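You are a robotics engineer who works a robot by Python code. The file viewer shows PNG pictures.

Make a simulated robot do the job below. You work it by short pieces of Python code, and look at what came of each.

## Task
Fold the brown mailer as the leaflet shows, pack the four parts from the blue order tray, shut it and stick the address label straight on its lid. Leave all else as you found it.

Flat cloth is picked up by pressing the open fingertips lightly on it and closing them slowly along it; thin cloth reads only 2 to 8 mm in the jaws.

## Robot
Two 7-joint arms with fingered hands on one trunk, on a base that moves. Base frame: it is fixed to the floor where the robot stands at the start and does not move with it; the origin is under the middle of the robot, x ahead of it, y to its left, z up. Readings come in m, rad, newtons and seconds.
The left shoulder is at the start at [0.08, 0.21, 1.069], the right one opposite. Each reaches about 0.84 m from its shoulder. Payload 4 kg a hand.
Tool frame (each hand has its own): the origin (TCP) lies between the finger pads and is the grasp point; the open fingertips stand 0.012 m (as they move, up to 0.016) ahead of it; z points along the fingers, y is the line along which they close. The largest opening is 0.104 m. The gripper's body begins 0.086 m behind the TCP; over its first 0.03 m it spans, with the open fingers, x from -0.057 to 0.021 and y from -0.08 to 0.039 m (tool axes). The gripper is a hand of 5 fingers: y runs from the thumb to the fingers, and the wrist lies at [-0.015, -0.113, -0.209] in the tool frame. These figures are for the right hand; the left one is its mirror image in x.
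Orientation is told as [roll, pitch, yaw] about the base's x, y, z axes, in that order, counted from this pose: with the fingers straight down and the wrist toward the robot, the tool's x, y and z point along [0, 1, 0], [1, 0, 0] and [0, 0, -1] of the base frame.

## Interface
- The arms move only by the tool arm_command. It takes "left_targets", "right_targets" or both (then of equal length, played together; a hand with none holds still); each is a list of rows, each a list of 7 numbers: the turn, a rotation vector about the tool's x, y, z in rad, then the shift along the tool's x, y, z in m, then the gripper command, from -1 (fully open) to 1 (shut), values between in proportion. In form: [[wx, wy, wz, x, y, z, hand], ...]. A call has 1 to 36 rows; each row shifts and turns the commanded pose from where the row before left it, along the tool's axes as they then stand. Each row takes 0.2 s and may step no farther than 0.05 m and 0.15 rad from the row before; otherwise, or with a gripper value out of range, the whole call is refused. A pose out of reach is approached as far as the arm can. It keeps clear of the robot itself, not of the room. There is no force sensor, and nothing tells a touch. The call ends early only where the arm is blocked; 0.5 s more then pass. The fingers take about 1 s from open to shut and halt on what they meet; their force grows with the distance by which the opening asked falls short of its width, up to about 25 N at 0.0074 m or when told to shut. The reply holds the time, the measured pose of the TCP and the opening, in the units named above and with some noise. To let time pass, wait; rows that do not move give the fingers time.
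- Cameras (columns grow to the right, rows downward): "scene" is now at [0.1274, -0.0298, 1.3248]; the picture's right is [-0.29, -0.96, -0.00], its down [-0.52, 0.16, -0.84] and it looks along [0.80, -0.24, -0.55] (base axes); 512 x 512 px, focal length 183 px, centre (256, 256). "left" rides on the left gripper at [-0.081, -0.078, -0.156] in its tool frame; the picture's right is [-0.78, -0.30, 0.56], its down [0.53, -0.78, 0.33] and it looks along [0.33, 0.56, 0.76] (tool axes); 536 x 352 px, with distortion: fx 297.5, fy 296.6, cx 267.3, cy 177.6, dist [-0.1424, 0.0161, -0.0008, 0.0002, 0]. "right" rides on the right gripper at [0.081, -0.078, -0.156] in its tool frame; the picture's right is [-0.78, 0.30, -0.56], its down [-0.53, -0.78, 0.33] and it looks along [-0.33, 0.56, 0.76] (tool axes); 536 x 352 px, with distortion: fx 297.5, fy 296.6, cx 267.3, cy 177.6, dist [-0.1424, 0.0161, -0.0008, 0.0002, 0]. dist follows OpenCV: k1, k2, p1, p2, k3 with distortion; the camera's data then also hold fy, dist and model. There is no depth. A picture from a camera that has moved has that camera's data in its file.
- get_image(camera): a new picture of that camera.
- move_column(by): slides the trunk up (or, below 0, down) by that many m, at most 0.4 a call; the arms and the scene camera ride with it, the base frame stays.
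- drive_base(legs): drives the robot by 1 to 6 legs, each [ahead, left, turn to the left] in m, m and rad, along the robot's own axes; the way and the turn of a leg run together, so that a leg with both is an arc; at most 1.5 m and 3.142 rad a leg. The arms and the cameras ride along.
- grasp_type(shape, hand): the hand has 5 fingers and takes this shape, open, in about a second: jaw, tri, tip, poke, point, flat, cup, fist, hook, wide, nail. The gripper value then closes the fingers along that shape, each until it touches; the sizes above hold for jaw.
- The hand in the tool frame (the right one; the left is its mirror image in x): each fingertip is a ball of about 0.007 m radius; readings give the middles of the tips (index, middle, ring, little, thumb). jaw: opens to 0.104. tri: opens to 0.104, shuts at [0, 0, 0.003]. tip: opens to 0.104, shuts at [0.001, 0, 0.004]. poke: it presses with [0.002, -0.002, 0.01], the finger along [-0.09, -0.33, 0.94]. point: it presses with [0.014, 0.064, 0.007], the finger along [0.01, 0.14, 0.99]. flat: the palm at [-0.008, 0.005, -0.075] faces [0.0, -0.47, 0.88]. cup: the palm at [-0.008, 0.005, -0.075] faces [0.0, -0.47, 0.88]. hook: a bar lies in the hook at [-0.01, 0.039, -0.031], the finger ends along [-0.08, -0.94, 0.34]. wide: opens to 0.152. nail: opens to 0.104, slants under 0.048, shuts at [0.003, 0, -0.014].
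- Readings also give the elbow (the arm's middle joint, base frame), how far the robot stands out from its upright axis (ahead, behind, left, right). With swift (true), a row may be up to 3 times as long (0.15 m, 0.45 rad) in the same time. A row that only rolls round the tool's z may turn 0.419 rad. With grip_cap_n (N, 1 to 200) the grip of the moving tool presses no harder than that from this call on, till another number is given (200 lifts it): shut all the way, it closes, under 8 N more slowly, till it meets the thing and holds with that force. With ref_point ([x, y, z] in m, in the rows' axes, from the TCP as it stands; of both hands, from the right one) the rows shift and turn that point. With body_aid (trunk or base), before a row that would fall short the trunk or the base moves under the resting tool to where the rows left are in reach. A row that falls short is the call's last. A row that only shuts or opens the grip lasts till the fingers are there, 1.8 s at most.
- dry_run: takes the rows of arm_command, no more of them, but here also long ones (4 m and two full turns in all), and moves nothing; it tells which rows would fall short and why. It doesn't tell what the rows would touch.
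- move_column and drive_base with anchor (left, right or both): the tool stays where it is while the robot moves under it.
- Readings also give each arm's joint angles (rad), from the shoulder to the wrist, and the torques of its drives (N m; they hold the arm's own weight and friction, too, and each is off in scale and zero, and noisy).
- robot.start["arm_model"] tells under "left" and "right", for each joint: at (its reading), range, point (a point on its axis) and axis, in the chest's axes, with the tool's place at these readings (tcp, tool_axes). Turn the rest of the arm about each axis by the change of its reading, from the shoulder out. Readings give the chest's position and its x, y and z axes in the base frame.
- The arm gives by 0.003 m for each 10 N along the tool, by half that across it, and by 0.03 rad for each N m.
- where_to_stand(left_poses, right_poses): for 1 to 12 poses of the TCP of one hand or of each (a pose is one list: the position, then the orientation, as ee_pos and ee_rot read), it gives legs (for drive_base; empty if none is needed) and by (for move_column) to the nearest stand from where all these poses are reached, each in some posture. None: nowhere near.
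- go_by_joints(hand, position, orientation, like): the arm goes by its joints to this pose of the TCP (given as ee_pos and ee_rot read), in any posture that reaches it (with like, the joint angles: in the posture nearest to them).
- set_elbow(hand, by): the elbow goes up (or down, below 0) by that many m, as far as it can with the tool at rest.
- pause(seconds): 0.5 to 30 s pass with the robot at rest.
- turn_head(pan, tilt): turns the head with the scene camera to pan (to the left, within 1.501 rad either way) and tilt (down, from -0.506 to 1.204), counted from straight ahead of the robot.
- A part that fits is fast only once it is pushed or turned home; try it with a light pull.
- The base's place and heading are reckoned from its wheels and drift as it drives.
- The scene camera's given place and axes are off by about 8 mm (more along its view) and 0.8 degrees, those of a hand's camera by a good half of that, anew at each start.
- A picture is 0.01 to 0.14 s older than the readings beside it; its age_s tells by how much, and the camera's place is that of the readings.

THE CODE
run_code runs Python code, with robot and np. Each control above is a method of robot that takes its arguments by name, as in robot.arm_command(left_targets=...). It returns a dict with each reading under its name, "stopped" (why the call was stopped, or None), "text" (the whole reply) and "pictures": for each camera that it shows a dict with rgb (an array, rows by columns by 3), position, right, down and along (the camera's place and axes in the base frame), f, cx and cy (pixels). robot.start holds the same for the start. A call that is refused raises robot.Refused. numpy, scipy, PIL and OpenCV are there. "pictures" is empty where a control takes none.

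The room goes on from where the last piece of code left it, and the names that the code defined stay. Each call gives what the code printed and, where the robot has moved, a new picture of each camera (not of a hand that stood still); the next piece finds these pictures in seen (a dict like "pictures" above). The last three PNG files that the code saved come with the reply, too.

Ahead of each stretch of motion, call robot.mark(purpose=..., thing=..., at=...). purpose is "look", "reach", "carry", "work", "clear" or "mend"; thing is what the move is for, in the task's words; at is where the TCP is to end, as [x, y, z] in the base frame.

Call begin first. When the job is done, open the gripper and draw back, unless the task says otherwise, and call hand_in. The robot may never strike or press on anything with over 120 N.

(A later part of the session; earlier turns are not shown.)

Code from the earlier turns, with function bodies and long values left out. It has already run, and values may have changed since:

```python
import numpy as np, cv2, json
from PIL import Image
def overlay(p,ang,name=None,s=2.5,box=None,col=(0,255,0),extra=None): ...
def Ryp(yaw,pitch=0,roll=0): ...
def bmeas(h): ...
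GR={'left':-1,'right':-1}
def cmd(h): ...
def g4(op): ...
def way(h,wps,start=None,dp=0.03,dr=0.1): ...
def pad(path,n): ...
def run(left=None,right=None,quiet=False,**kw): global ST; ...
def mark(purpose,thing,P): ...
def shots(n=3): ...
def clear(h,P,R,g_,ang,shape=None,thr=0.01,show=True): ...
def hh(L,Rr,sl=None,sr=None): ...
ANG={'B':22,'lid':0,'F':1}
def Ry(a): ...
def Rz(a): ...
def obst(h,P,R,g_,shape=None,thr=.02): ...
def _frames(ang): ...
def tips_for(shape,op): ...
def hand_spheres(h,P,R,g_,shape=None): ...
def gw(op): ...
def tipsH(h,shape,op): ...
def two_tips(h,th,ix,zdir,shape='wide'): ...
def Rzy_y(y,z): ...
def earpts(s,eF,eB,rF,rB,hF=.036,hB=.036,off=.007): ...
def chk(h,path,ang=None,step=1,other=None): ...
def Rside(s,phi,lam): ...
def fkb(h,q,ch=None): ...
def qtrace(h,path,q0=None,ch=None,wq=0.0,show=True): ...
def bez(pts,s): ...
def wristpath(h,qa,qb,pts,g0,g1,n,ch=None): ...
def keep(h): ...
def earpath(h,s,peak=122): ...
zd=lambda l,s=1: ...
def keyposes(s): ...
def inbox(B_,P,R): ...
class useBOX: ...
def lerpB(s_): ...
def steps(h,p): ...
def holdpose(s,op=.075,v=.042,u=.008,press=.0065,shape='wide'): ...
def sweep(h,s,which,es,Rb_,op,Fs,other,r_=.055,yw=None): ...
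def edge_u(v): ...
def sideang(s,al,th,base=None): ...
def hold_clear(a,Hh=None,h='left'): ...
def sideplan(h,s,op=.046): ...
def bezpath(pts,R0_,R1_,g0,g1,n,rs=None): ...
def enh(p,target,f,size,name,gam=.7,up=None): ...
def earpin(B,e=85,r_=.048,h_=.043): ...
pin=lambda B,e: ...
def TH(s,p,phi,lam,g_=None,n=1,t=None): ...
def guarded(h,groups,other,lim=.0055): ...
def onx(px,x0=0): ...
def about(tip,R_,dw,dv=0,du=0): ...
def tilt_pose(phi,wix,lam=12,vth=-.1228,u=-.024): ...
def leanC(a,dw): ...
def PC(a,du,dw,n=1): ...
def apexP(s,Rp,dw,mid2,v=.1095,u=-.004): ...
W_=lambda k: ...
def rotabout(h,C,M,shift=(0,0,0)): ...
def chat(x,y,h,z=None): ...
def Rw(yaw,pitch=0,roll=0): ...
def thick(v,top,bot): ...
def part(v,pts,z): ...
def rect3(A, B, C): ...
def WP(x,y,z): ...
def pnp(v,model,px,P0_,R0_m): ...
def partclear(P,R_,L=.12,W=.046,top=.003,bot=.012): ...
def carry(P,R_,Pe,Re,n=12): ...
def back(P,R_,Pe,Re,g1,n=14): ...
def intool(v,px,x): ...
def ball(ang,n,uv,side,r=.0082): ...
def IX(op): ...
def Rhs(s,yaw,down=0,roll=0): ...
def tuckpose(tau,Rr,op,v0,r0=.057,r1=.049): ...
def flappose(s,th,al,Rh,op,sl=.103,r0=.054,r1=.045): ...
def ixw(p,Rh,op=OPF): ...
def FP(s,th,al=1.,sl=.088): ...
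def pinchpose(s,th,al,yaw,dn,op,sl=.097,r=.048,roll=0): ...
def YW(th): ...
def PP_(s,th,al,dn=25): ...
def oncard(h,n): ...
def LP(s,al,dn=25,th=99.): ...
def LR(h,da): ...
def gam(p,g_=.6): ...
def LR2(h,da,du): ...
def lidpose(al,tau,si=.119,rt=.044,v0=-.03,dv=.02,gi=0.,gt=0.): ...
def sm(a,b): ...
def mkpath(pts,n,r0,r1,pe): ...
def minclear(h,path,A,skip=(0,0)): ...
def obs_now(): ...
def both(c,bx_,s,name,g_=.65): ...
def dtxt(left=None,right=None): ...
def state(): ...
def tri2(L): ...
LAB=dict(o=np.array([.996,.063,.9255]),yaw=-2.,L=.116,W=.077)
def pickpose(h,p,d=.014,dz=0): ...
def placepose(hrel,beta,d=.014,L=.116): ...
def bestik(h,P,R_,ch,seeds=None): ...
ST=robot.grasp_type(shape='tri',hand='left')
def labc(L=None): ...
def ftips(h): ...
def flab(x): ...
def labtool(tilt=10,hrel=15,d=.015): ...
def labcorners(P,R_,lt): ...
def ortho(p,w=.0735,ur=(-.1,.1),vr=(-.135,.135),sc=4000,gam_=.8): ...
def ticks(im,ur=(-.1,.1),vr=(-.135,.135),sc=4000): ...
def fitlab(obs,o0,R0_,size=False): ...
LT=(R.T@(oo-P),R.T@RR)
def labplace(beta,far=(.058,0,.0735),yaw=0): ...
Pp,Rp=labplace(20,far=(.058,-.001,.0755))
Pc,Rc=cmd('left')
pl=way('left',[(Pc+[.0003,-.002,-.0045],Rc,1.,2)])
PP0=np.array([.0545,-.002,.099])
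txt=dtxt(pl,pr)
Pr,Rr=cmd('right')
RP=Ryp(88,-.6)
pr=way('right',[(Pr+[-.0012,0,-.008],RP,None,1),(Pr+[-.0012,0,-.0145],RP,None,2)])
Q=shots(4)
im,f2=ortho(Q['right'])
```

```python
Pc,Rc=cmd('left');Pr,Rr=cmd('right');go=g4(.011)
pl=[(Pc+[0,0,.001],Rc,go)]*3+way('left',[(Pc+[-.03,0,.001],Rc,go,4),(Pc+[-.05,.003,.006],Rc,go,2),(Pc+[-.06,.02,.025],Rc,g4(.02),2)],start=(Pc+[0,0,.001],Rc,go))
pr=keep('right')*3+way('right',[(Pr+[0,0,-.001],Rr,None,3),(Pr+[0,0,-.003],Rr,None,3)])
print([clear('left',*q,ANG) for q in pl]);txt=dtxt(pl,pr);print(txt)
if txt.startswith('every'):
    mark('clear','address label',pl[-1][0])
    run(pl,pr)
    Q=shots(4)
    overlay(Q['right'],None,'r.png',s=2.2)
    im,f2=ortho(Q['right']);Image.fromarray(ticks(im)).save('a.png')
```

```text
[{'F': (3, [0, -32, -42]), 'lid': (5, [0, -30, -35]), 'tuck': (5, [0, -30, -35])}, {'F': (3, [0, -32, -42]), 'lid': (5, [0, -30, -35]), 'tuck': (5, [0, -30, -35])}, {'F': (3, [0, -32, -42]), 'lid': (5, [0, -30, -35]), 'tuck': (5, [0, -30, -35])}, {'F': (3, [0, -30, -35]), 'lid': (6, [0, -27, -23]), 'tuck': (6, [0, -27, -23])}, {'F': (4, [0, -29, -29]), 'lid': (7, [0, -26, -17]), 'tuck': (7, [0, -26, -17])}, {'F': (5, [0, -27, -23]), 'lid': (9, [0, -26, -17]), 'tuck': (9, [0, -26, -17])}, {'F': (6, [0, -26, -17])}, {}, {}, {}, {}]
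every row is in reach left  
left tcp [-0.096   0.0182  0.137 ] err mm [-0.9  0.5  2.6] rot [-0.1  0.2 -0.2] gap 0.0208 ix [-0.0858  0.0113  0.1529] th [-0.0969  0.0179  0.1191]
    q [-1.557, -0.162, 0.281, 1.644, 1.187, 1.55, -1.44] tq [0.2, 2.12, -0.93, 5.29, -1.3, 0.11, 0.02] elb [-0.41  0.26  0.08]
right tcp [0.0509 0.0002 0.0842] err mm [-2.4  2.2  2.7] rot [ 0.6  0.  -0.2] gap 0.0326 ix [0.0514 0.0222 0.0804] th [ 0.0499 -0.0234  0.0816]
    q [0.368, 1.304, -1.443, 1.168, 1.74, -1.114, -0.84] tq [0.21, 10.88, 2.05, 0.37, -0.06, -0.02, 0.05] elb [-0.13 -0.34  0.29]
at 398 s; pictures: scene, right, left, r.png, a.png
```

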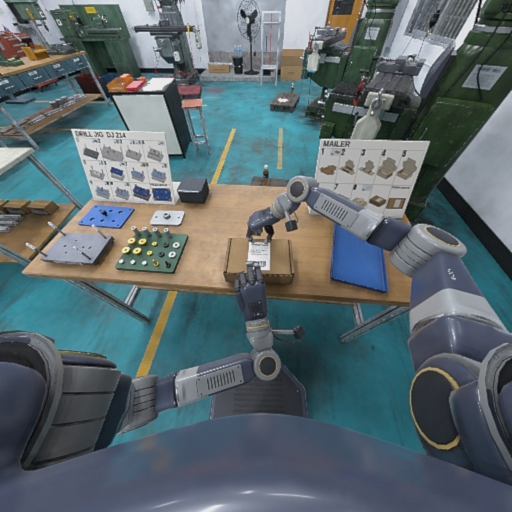

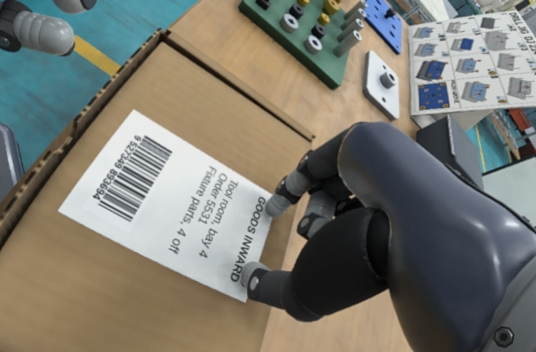

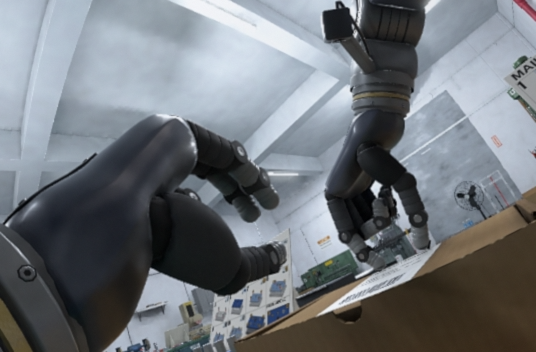

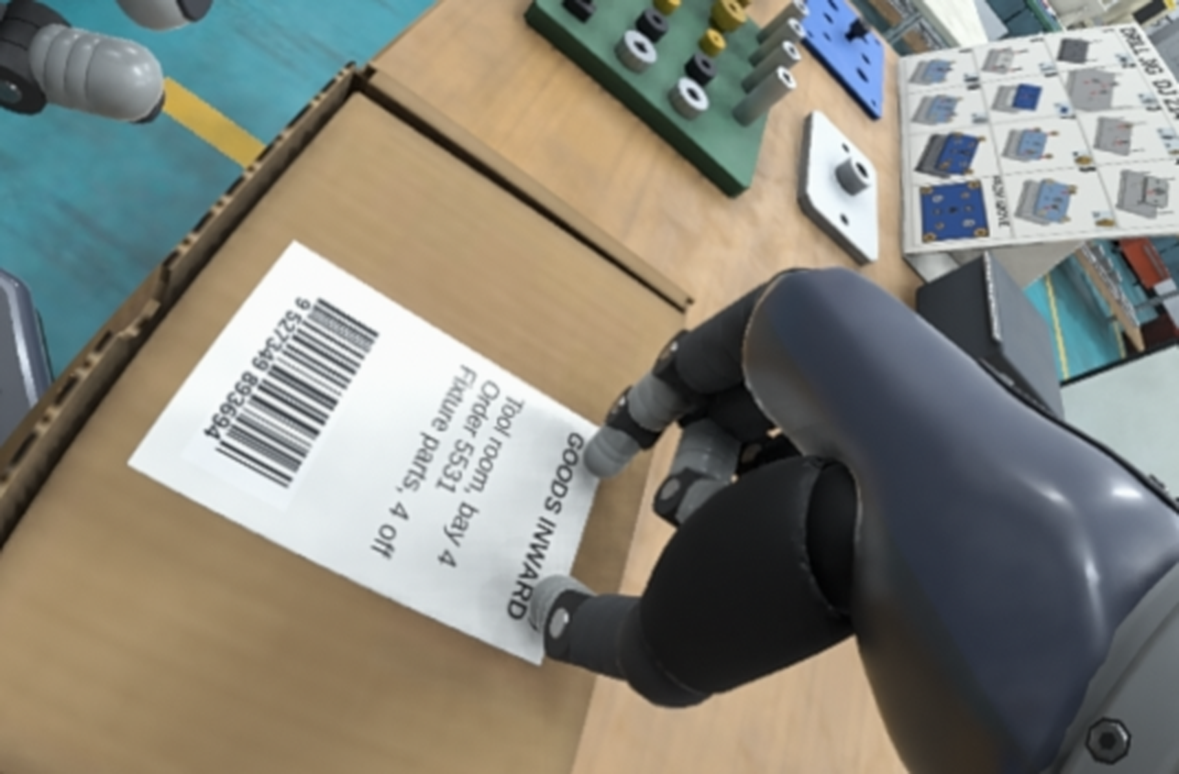

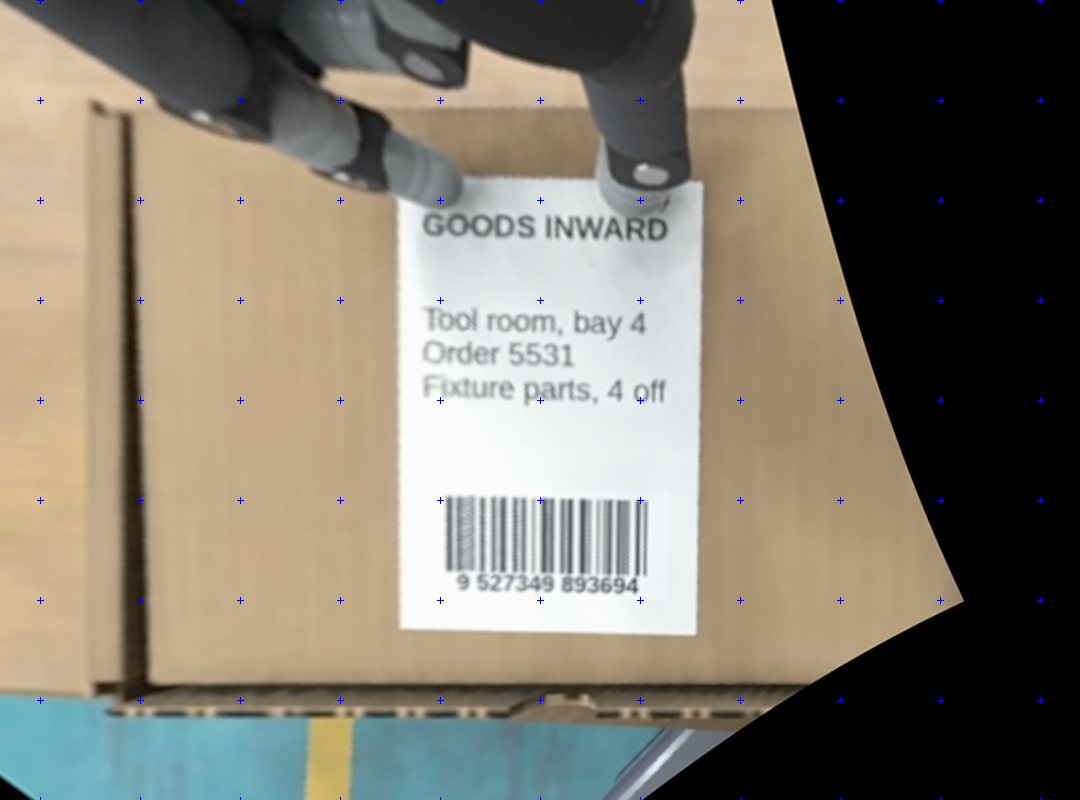

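```python
Pr,Rr=cmd('right');Pc,Rc=cmd('left')
def W_(u,w): return np.array([u,-.003,w])
u0=Pr[0]
wp=[(W_(u0,.0785),Rr,None,1),(W_(u0,.0785),Rr,None,1),(W_(u0-.002,.091),Rr,None,1),(W_(.028,.096),Rr,None,1),(W_(.003,.091),Rr,None,1),(W_(.001,.083),Rr,None,1),(W_(.001,.076),Rr,None,1),(W_(.001,.076),Rr,None,2),
    (W_(0,.09),Rr,None,1),(W_(-.022,.095),Rr,None,1),(W_(-.042,.09),Rr,None,1),(W_(-.043,.082),Rr,None,1),(W_(-.043,.075),Rr,None,1),(W_(-.043,.075),Rr,None,2)]
pr=way('right',wp)
PLend=np.array([-.09,.2,.2]);RLend=Rw(-10,60)
pl=bezpath([Pc,Pc+[-.02,.06,.03],PLend],Rc,RLend,GR['left'],-1.,9)
pl2=pad(pl,len(pr))
print(steps('left',pl),steps('right',pr),min(hh(a,b,sl='jaw') for a,b in zip(pl2,pr)),[ (clear('left',*q,ANG,shape='jaw'),obst('left',*q,shape='jaw')) for q in pl]);txt=dtxt(pl,pr);print(txt)
if txt.startswith('every'):
    mark('work','address label (press on)',pr[-1][0])
    run(pl,pr)
    Q=shots(4)
    overlay(Q['right'],None,'r.png',s=2.2)
    im,f2=ortho(Q['right']);Image.fromarray(ticks(im)).save('a.png')
```

```text
(np.float64(0.028), np.float64(0.059)) (np.float64(0.025), np.float64(0.0)) 97 [({}, {}), ({}, {}), ({}, {}), ({}, {}), ({}, {}), ({}, {}), ({}, {}), ({}, {}), ({}, {})]
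every row is in reach left  
left tcp [-0.0908  0.1987  0.1997] err mm [-0.8 -1.3 -0.3] rot [ 0.2  0.3 -0. ] gap 0.1032 ix [-0.0606  0.1837  0.248 ] th [-0.1186  0.2048  0.1469]
    q [-1.061, -1.162, 0.632, 2.354, 1.463, 0.546, -0.843] tq [-0.09, -3.87, 1.16, 5.3, -0.51, 0.79, -0.01] elb [-0.56  0.43  0.26]
right tcp [-0.0466  0.0001  0.0807] err mm [-3.6  3.1  5.7] rot [ 1.  -0.2 -0. ] gap 0.036 ix [-0.0454  0.0246  0.0772] th [-0.0469 -0.0258  0.0774]
    q [0.555, 1.279, -1.574, 1.607, 1.606, -1.002, -0.562] tq [0.66, 7.93, 0.75, 0.57, -0.56, -0.22, -0.12] elb [-0.17 -0.39  0.28]
at 402 s; pictures: scene, right, left, r.png, a.png
```

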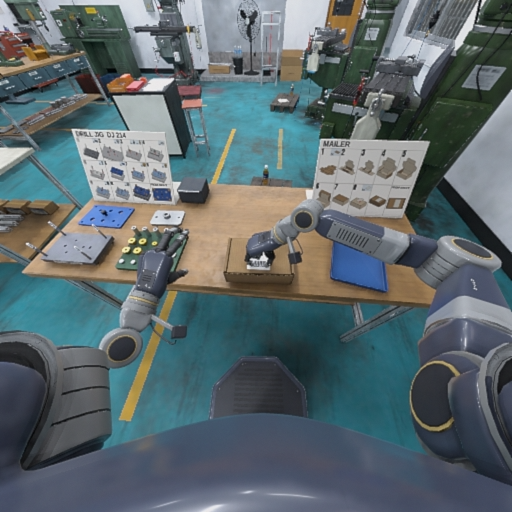

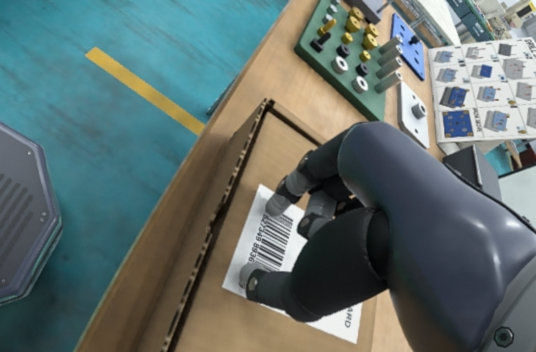

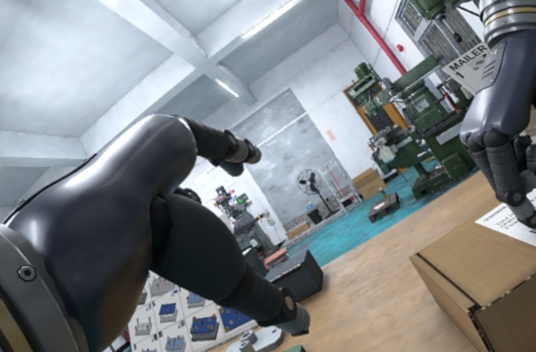

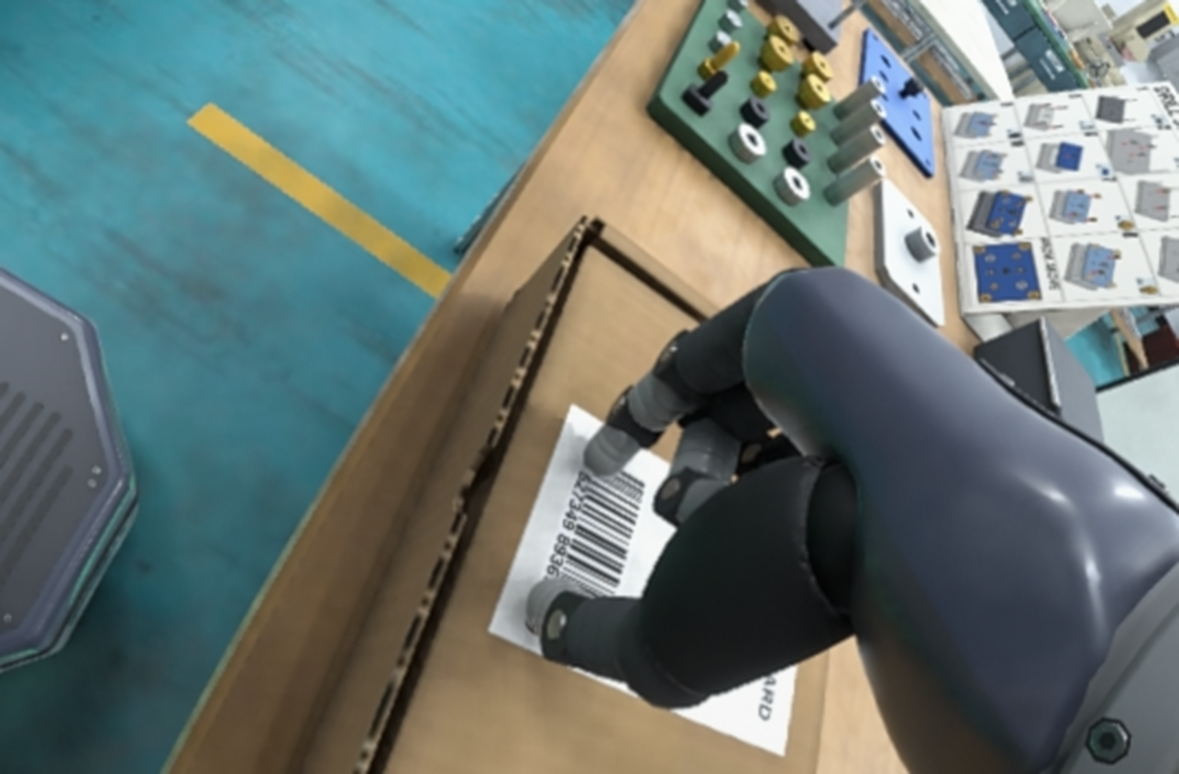

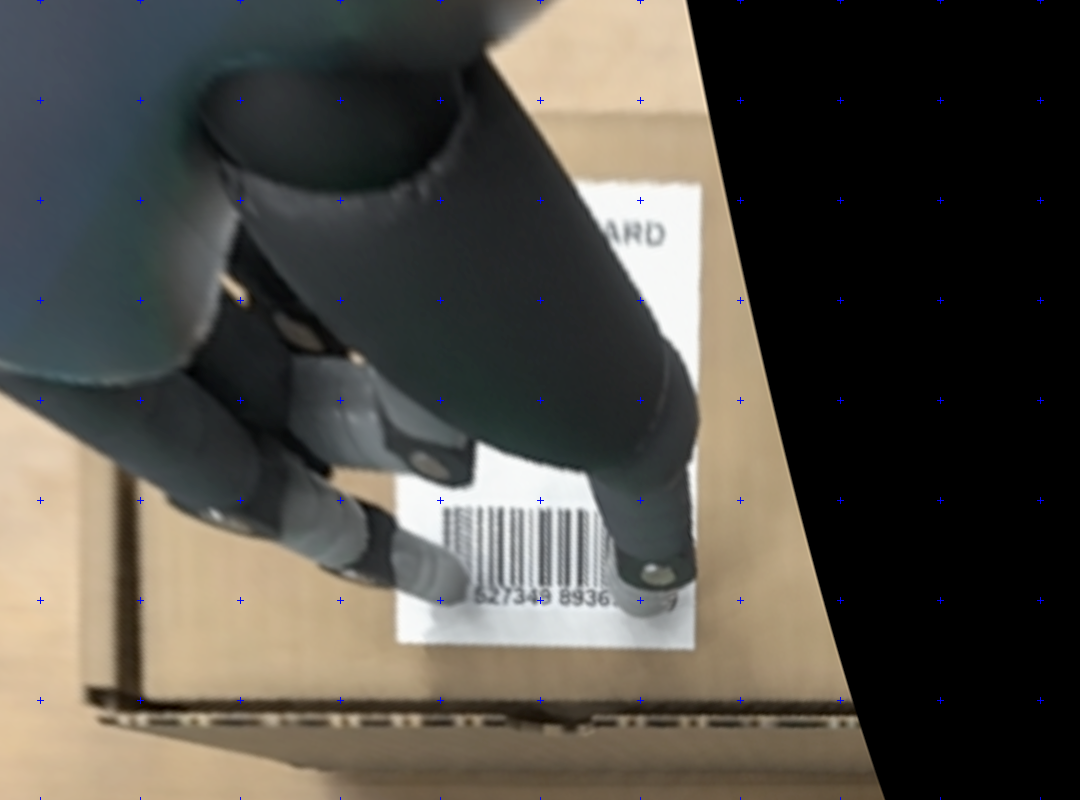

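```python
Pr,Rr=cmd('right')
pr=way('right',[(Pr+[0,0,.003],Rr,None,1),(Pr+[.009,0,.0033],Rr,None,3)])
mark('work','address label (smooth it)',pr[-1][0])
run(keep('left'),pr)
Q=shots(4)
im,f2=ortho(Q['right']);Image.fromarray(ticks(im)).save('a.png')
```

```text
left tcp [-0.0911  0.1989  0.2   ] err mm [-1.1 -1.1  0. ] rot [ 0.2  0.3 -0. ] gap 0.1032 ix [-0.0609  0.1839  0.2482] th [-0.1189  0.205   0.1472]
    q [-1.059, -1.162, 0.632, 2.356, 1.463, 0.546, -0.845] tq [0.09, -3.68, 0.95, 5.35, -0.55, 0.83, -0.01] elb [-0.56  0.43  0.26]
right tcp [-0.0384  0.0009  0.0814] err mm [-4.4  3.9  3.1] rot [ 0.7  0.1 -0. ] gap 0.0325 ix [-0.0382  0.0237  0.0766] th [-0.0413 -0.0232  0.0781]
    q [0.538, 1.281, -1.559, 1.569, 1.621, -1.019, -0.585] tq [0.44, 9.78, 2.78, -0.28, -0.85, 0.45, -0.13] elb [-0.16 -0.38  0.28]
at 403 s; pictures: scene, right, a.png
```

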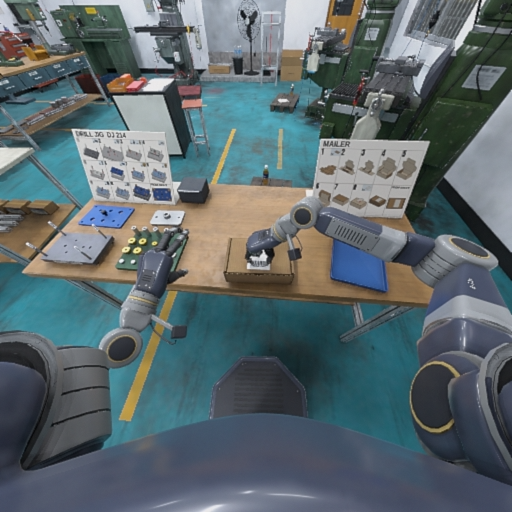

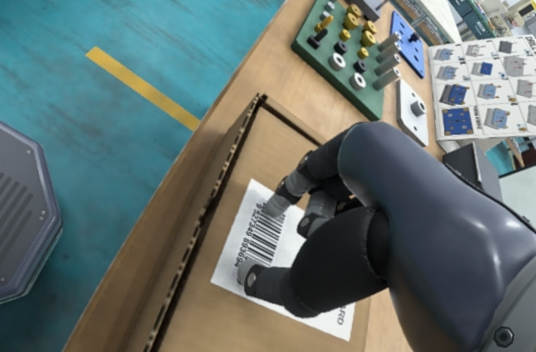

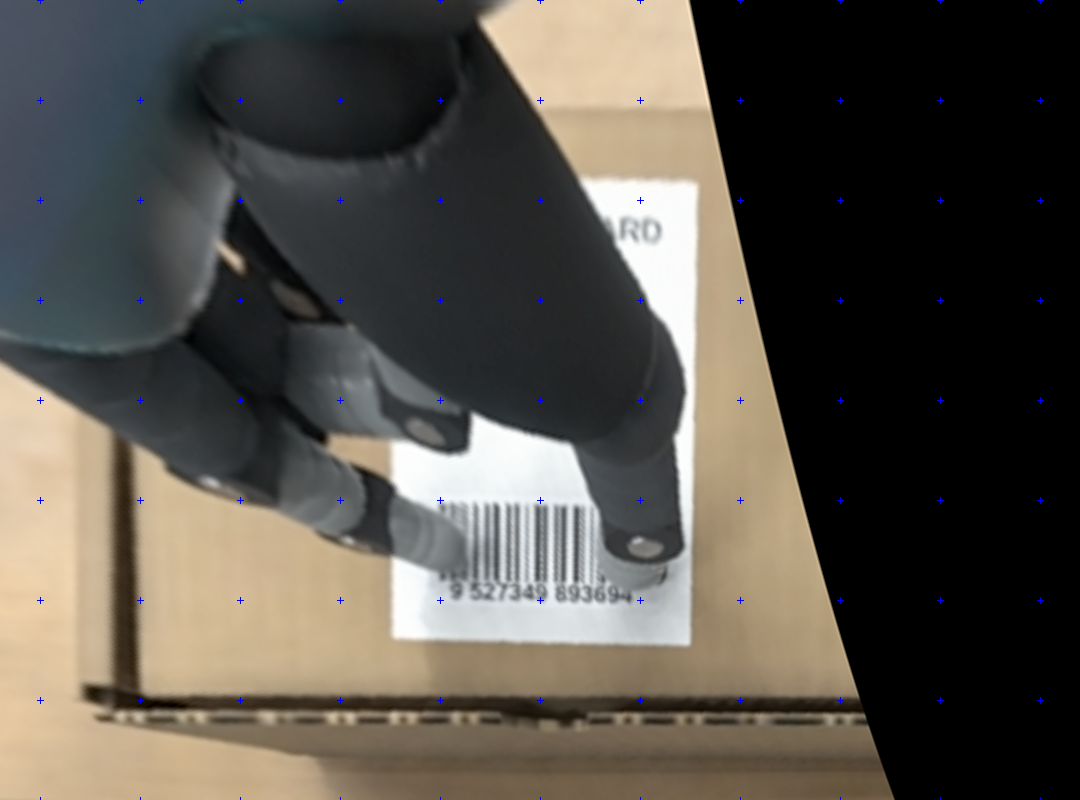

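```python
Pr,Rr=cmd('right');PRend=np.array([-.02,-.19,.22]);RRend=Ryp(60,10)
pr=bezpath([Pr,Pr+[0,0,.06],Pr+[0,-.06,.13],PRend],Rr,RRend,0,0,9,rs=sm(.15,1))
pr=[(a,b,GR['right']+(-1-GR['right'])*sm(.2,.8)((i+1)/9)) for i,(a,b,c) in enumerate(pr)]
print(steps('right',pr),minclear('right',pr,ANG,(1,0)));txt=dtxt(keep('left'),pr);print(txt)
if txt.startswith('every'):
    mark('clear','mailer',PRend)
    run(keep('left'),pr,grip_cap_n=200)
    ST=robot.pause(seconds=3)
    Q=shots(8);Qend=Q
    im,f2=ortho(Q['right']);Image.fromarray(ticks(im)).save('a.png')
    overlay(Q['scene'],None,'s.png',s=3,box=(10,110,470,330))
    overlay(gam(Q['left'],.7),None,'l.png',s=6,box=(386,202,536,352))
```

```text
(np.float64(0.041), np.float64(0.101)) (99, None, None)
every row is in reach left  
left tcp [-0.0903  0.1985  0.1999] err mm [-0.3 -1.5 -0.1] rot [ 0.2  0.3 -0. ] gap 0.1032 ix [-0.0601  0.1836  0.2481] th [-0.1182  0.2046  0.1471]
    q [-1.059, -1.164, 0.632, 2.356, 1.463, 0.546, -0.843] tq [0.33, -3.62, 1.09, 5.27, -0.66, 0.84, 0.07] elb [-0.56  0.43  0.26]
right tcp [-0.0229 -0.1893  0.2181] err mm [-2.9  0.7 -1.9] rot [ 0.5 -0.1 -0.2] gap 0.0999 ix [ 0.0046 -0.1422  0.2257] th [-0.0521 -0.2407  0.2051]
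    q [1.206, 1.377, -1.274, 1.838, 1.808, -1.148, -0.459] tq [-0.18, 9.69, 4.65, 0.42, 0.32, 0.86, 0.09] elb [-0.31 -0.5   0.31]
at 408 s; pictures: scene, right, a.png, s.png, l.png
```

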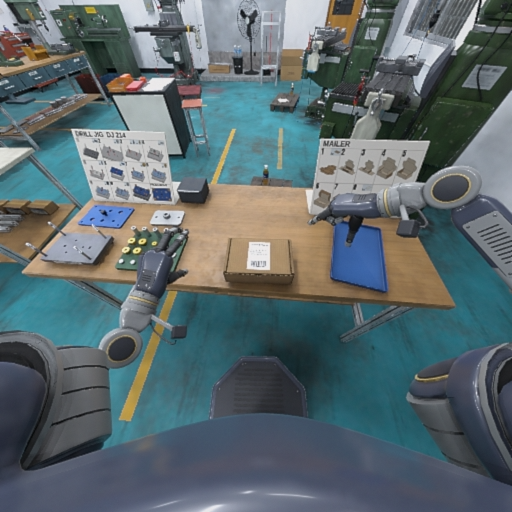

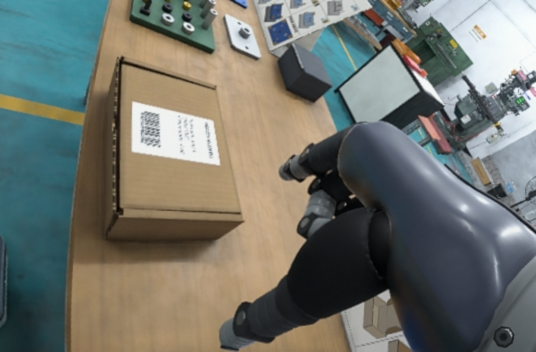

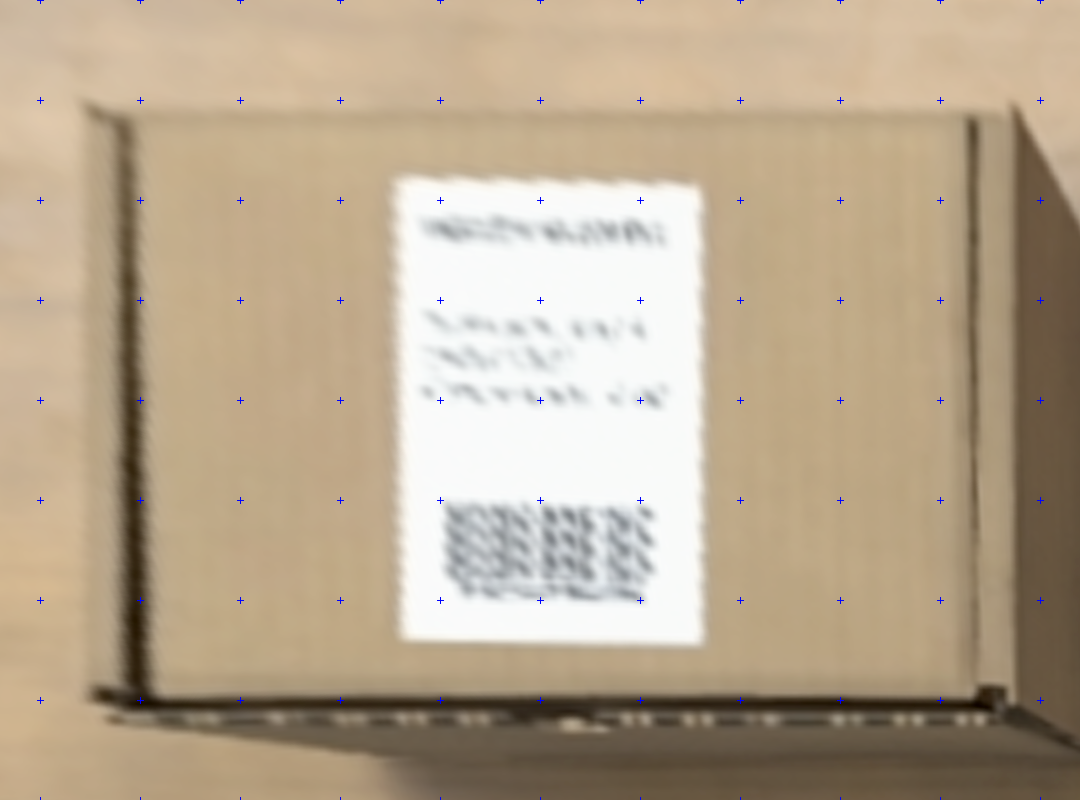

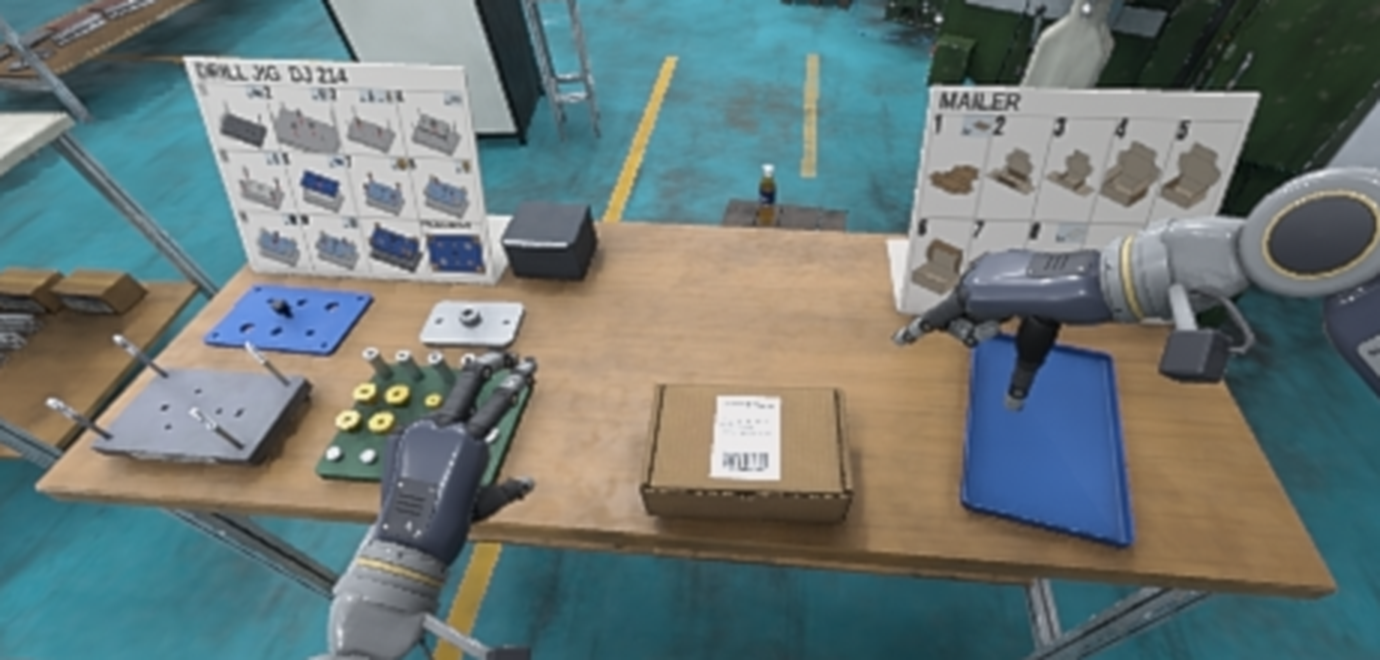

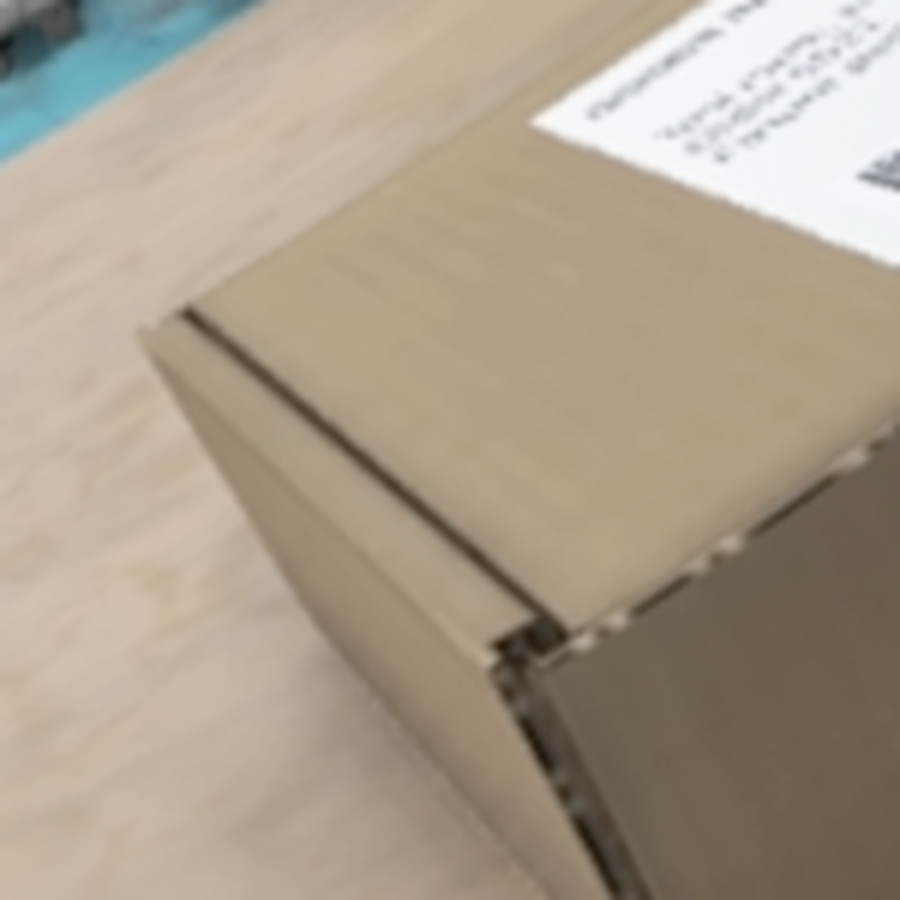

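Request:
hand_in()

```text
Handed in.
```

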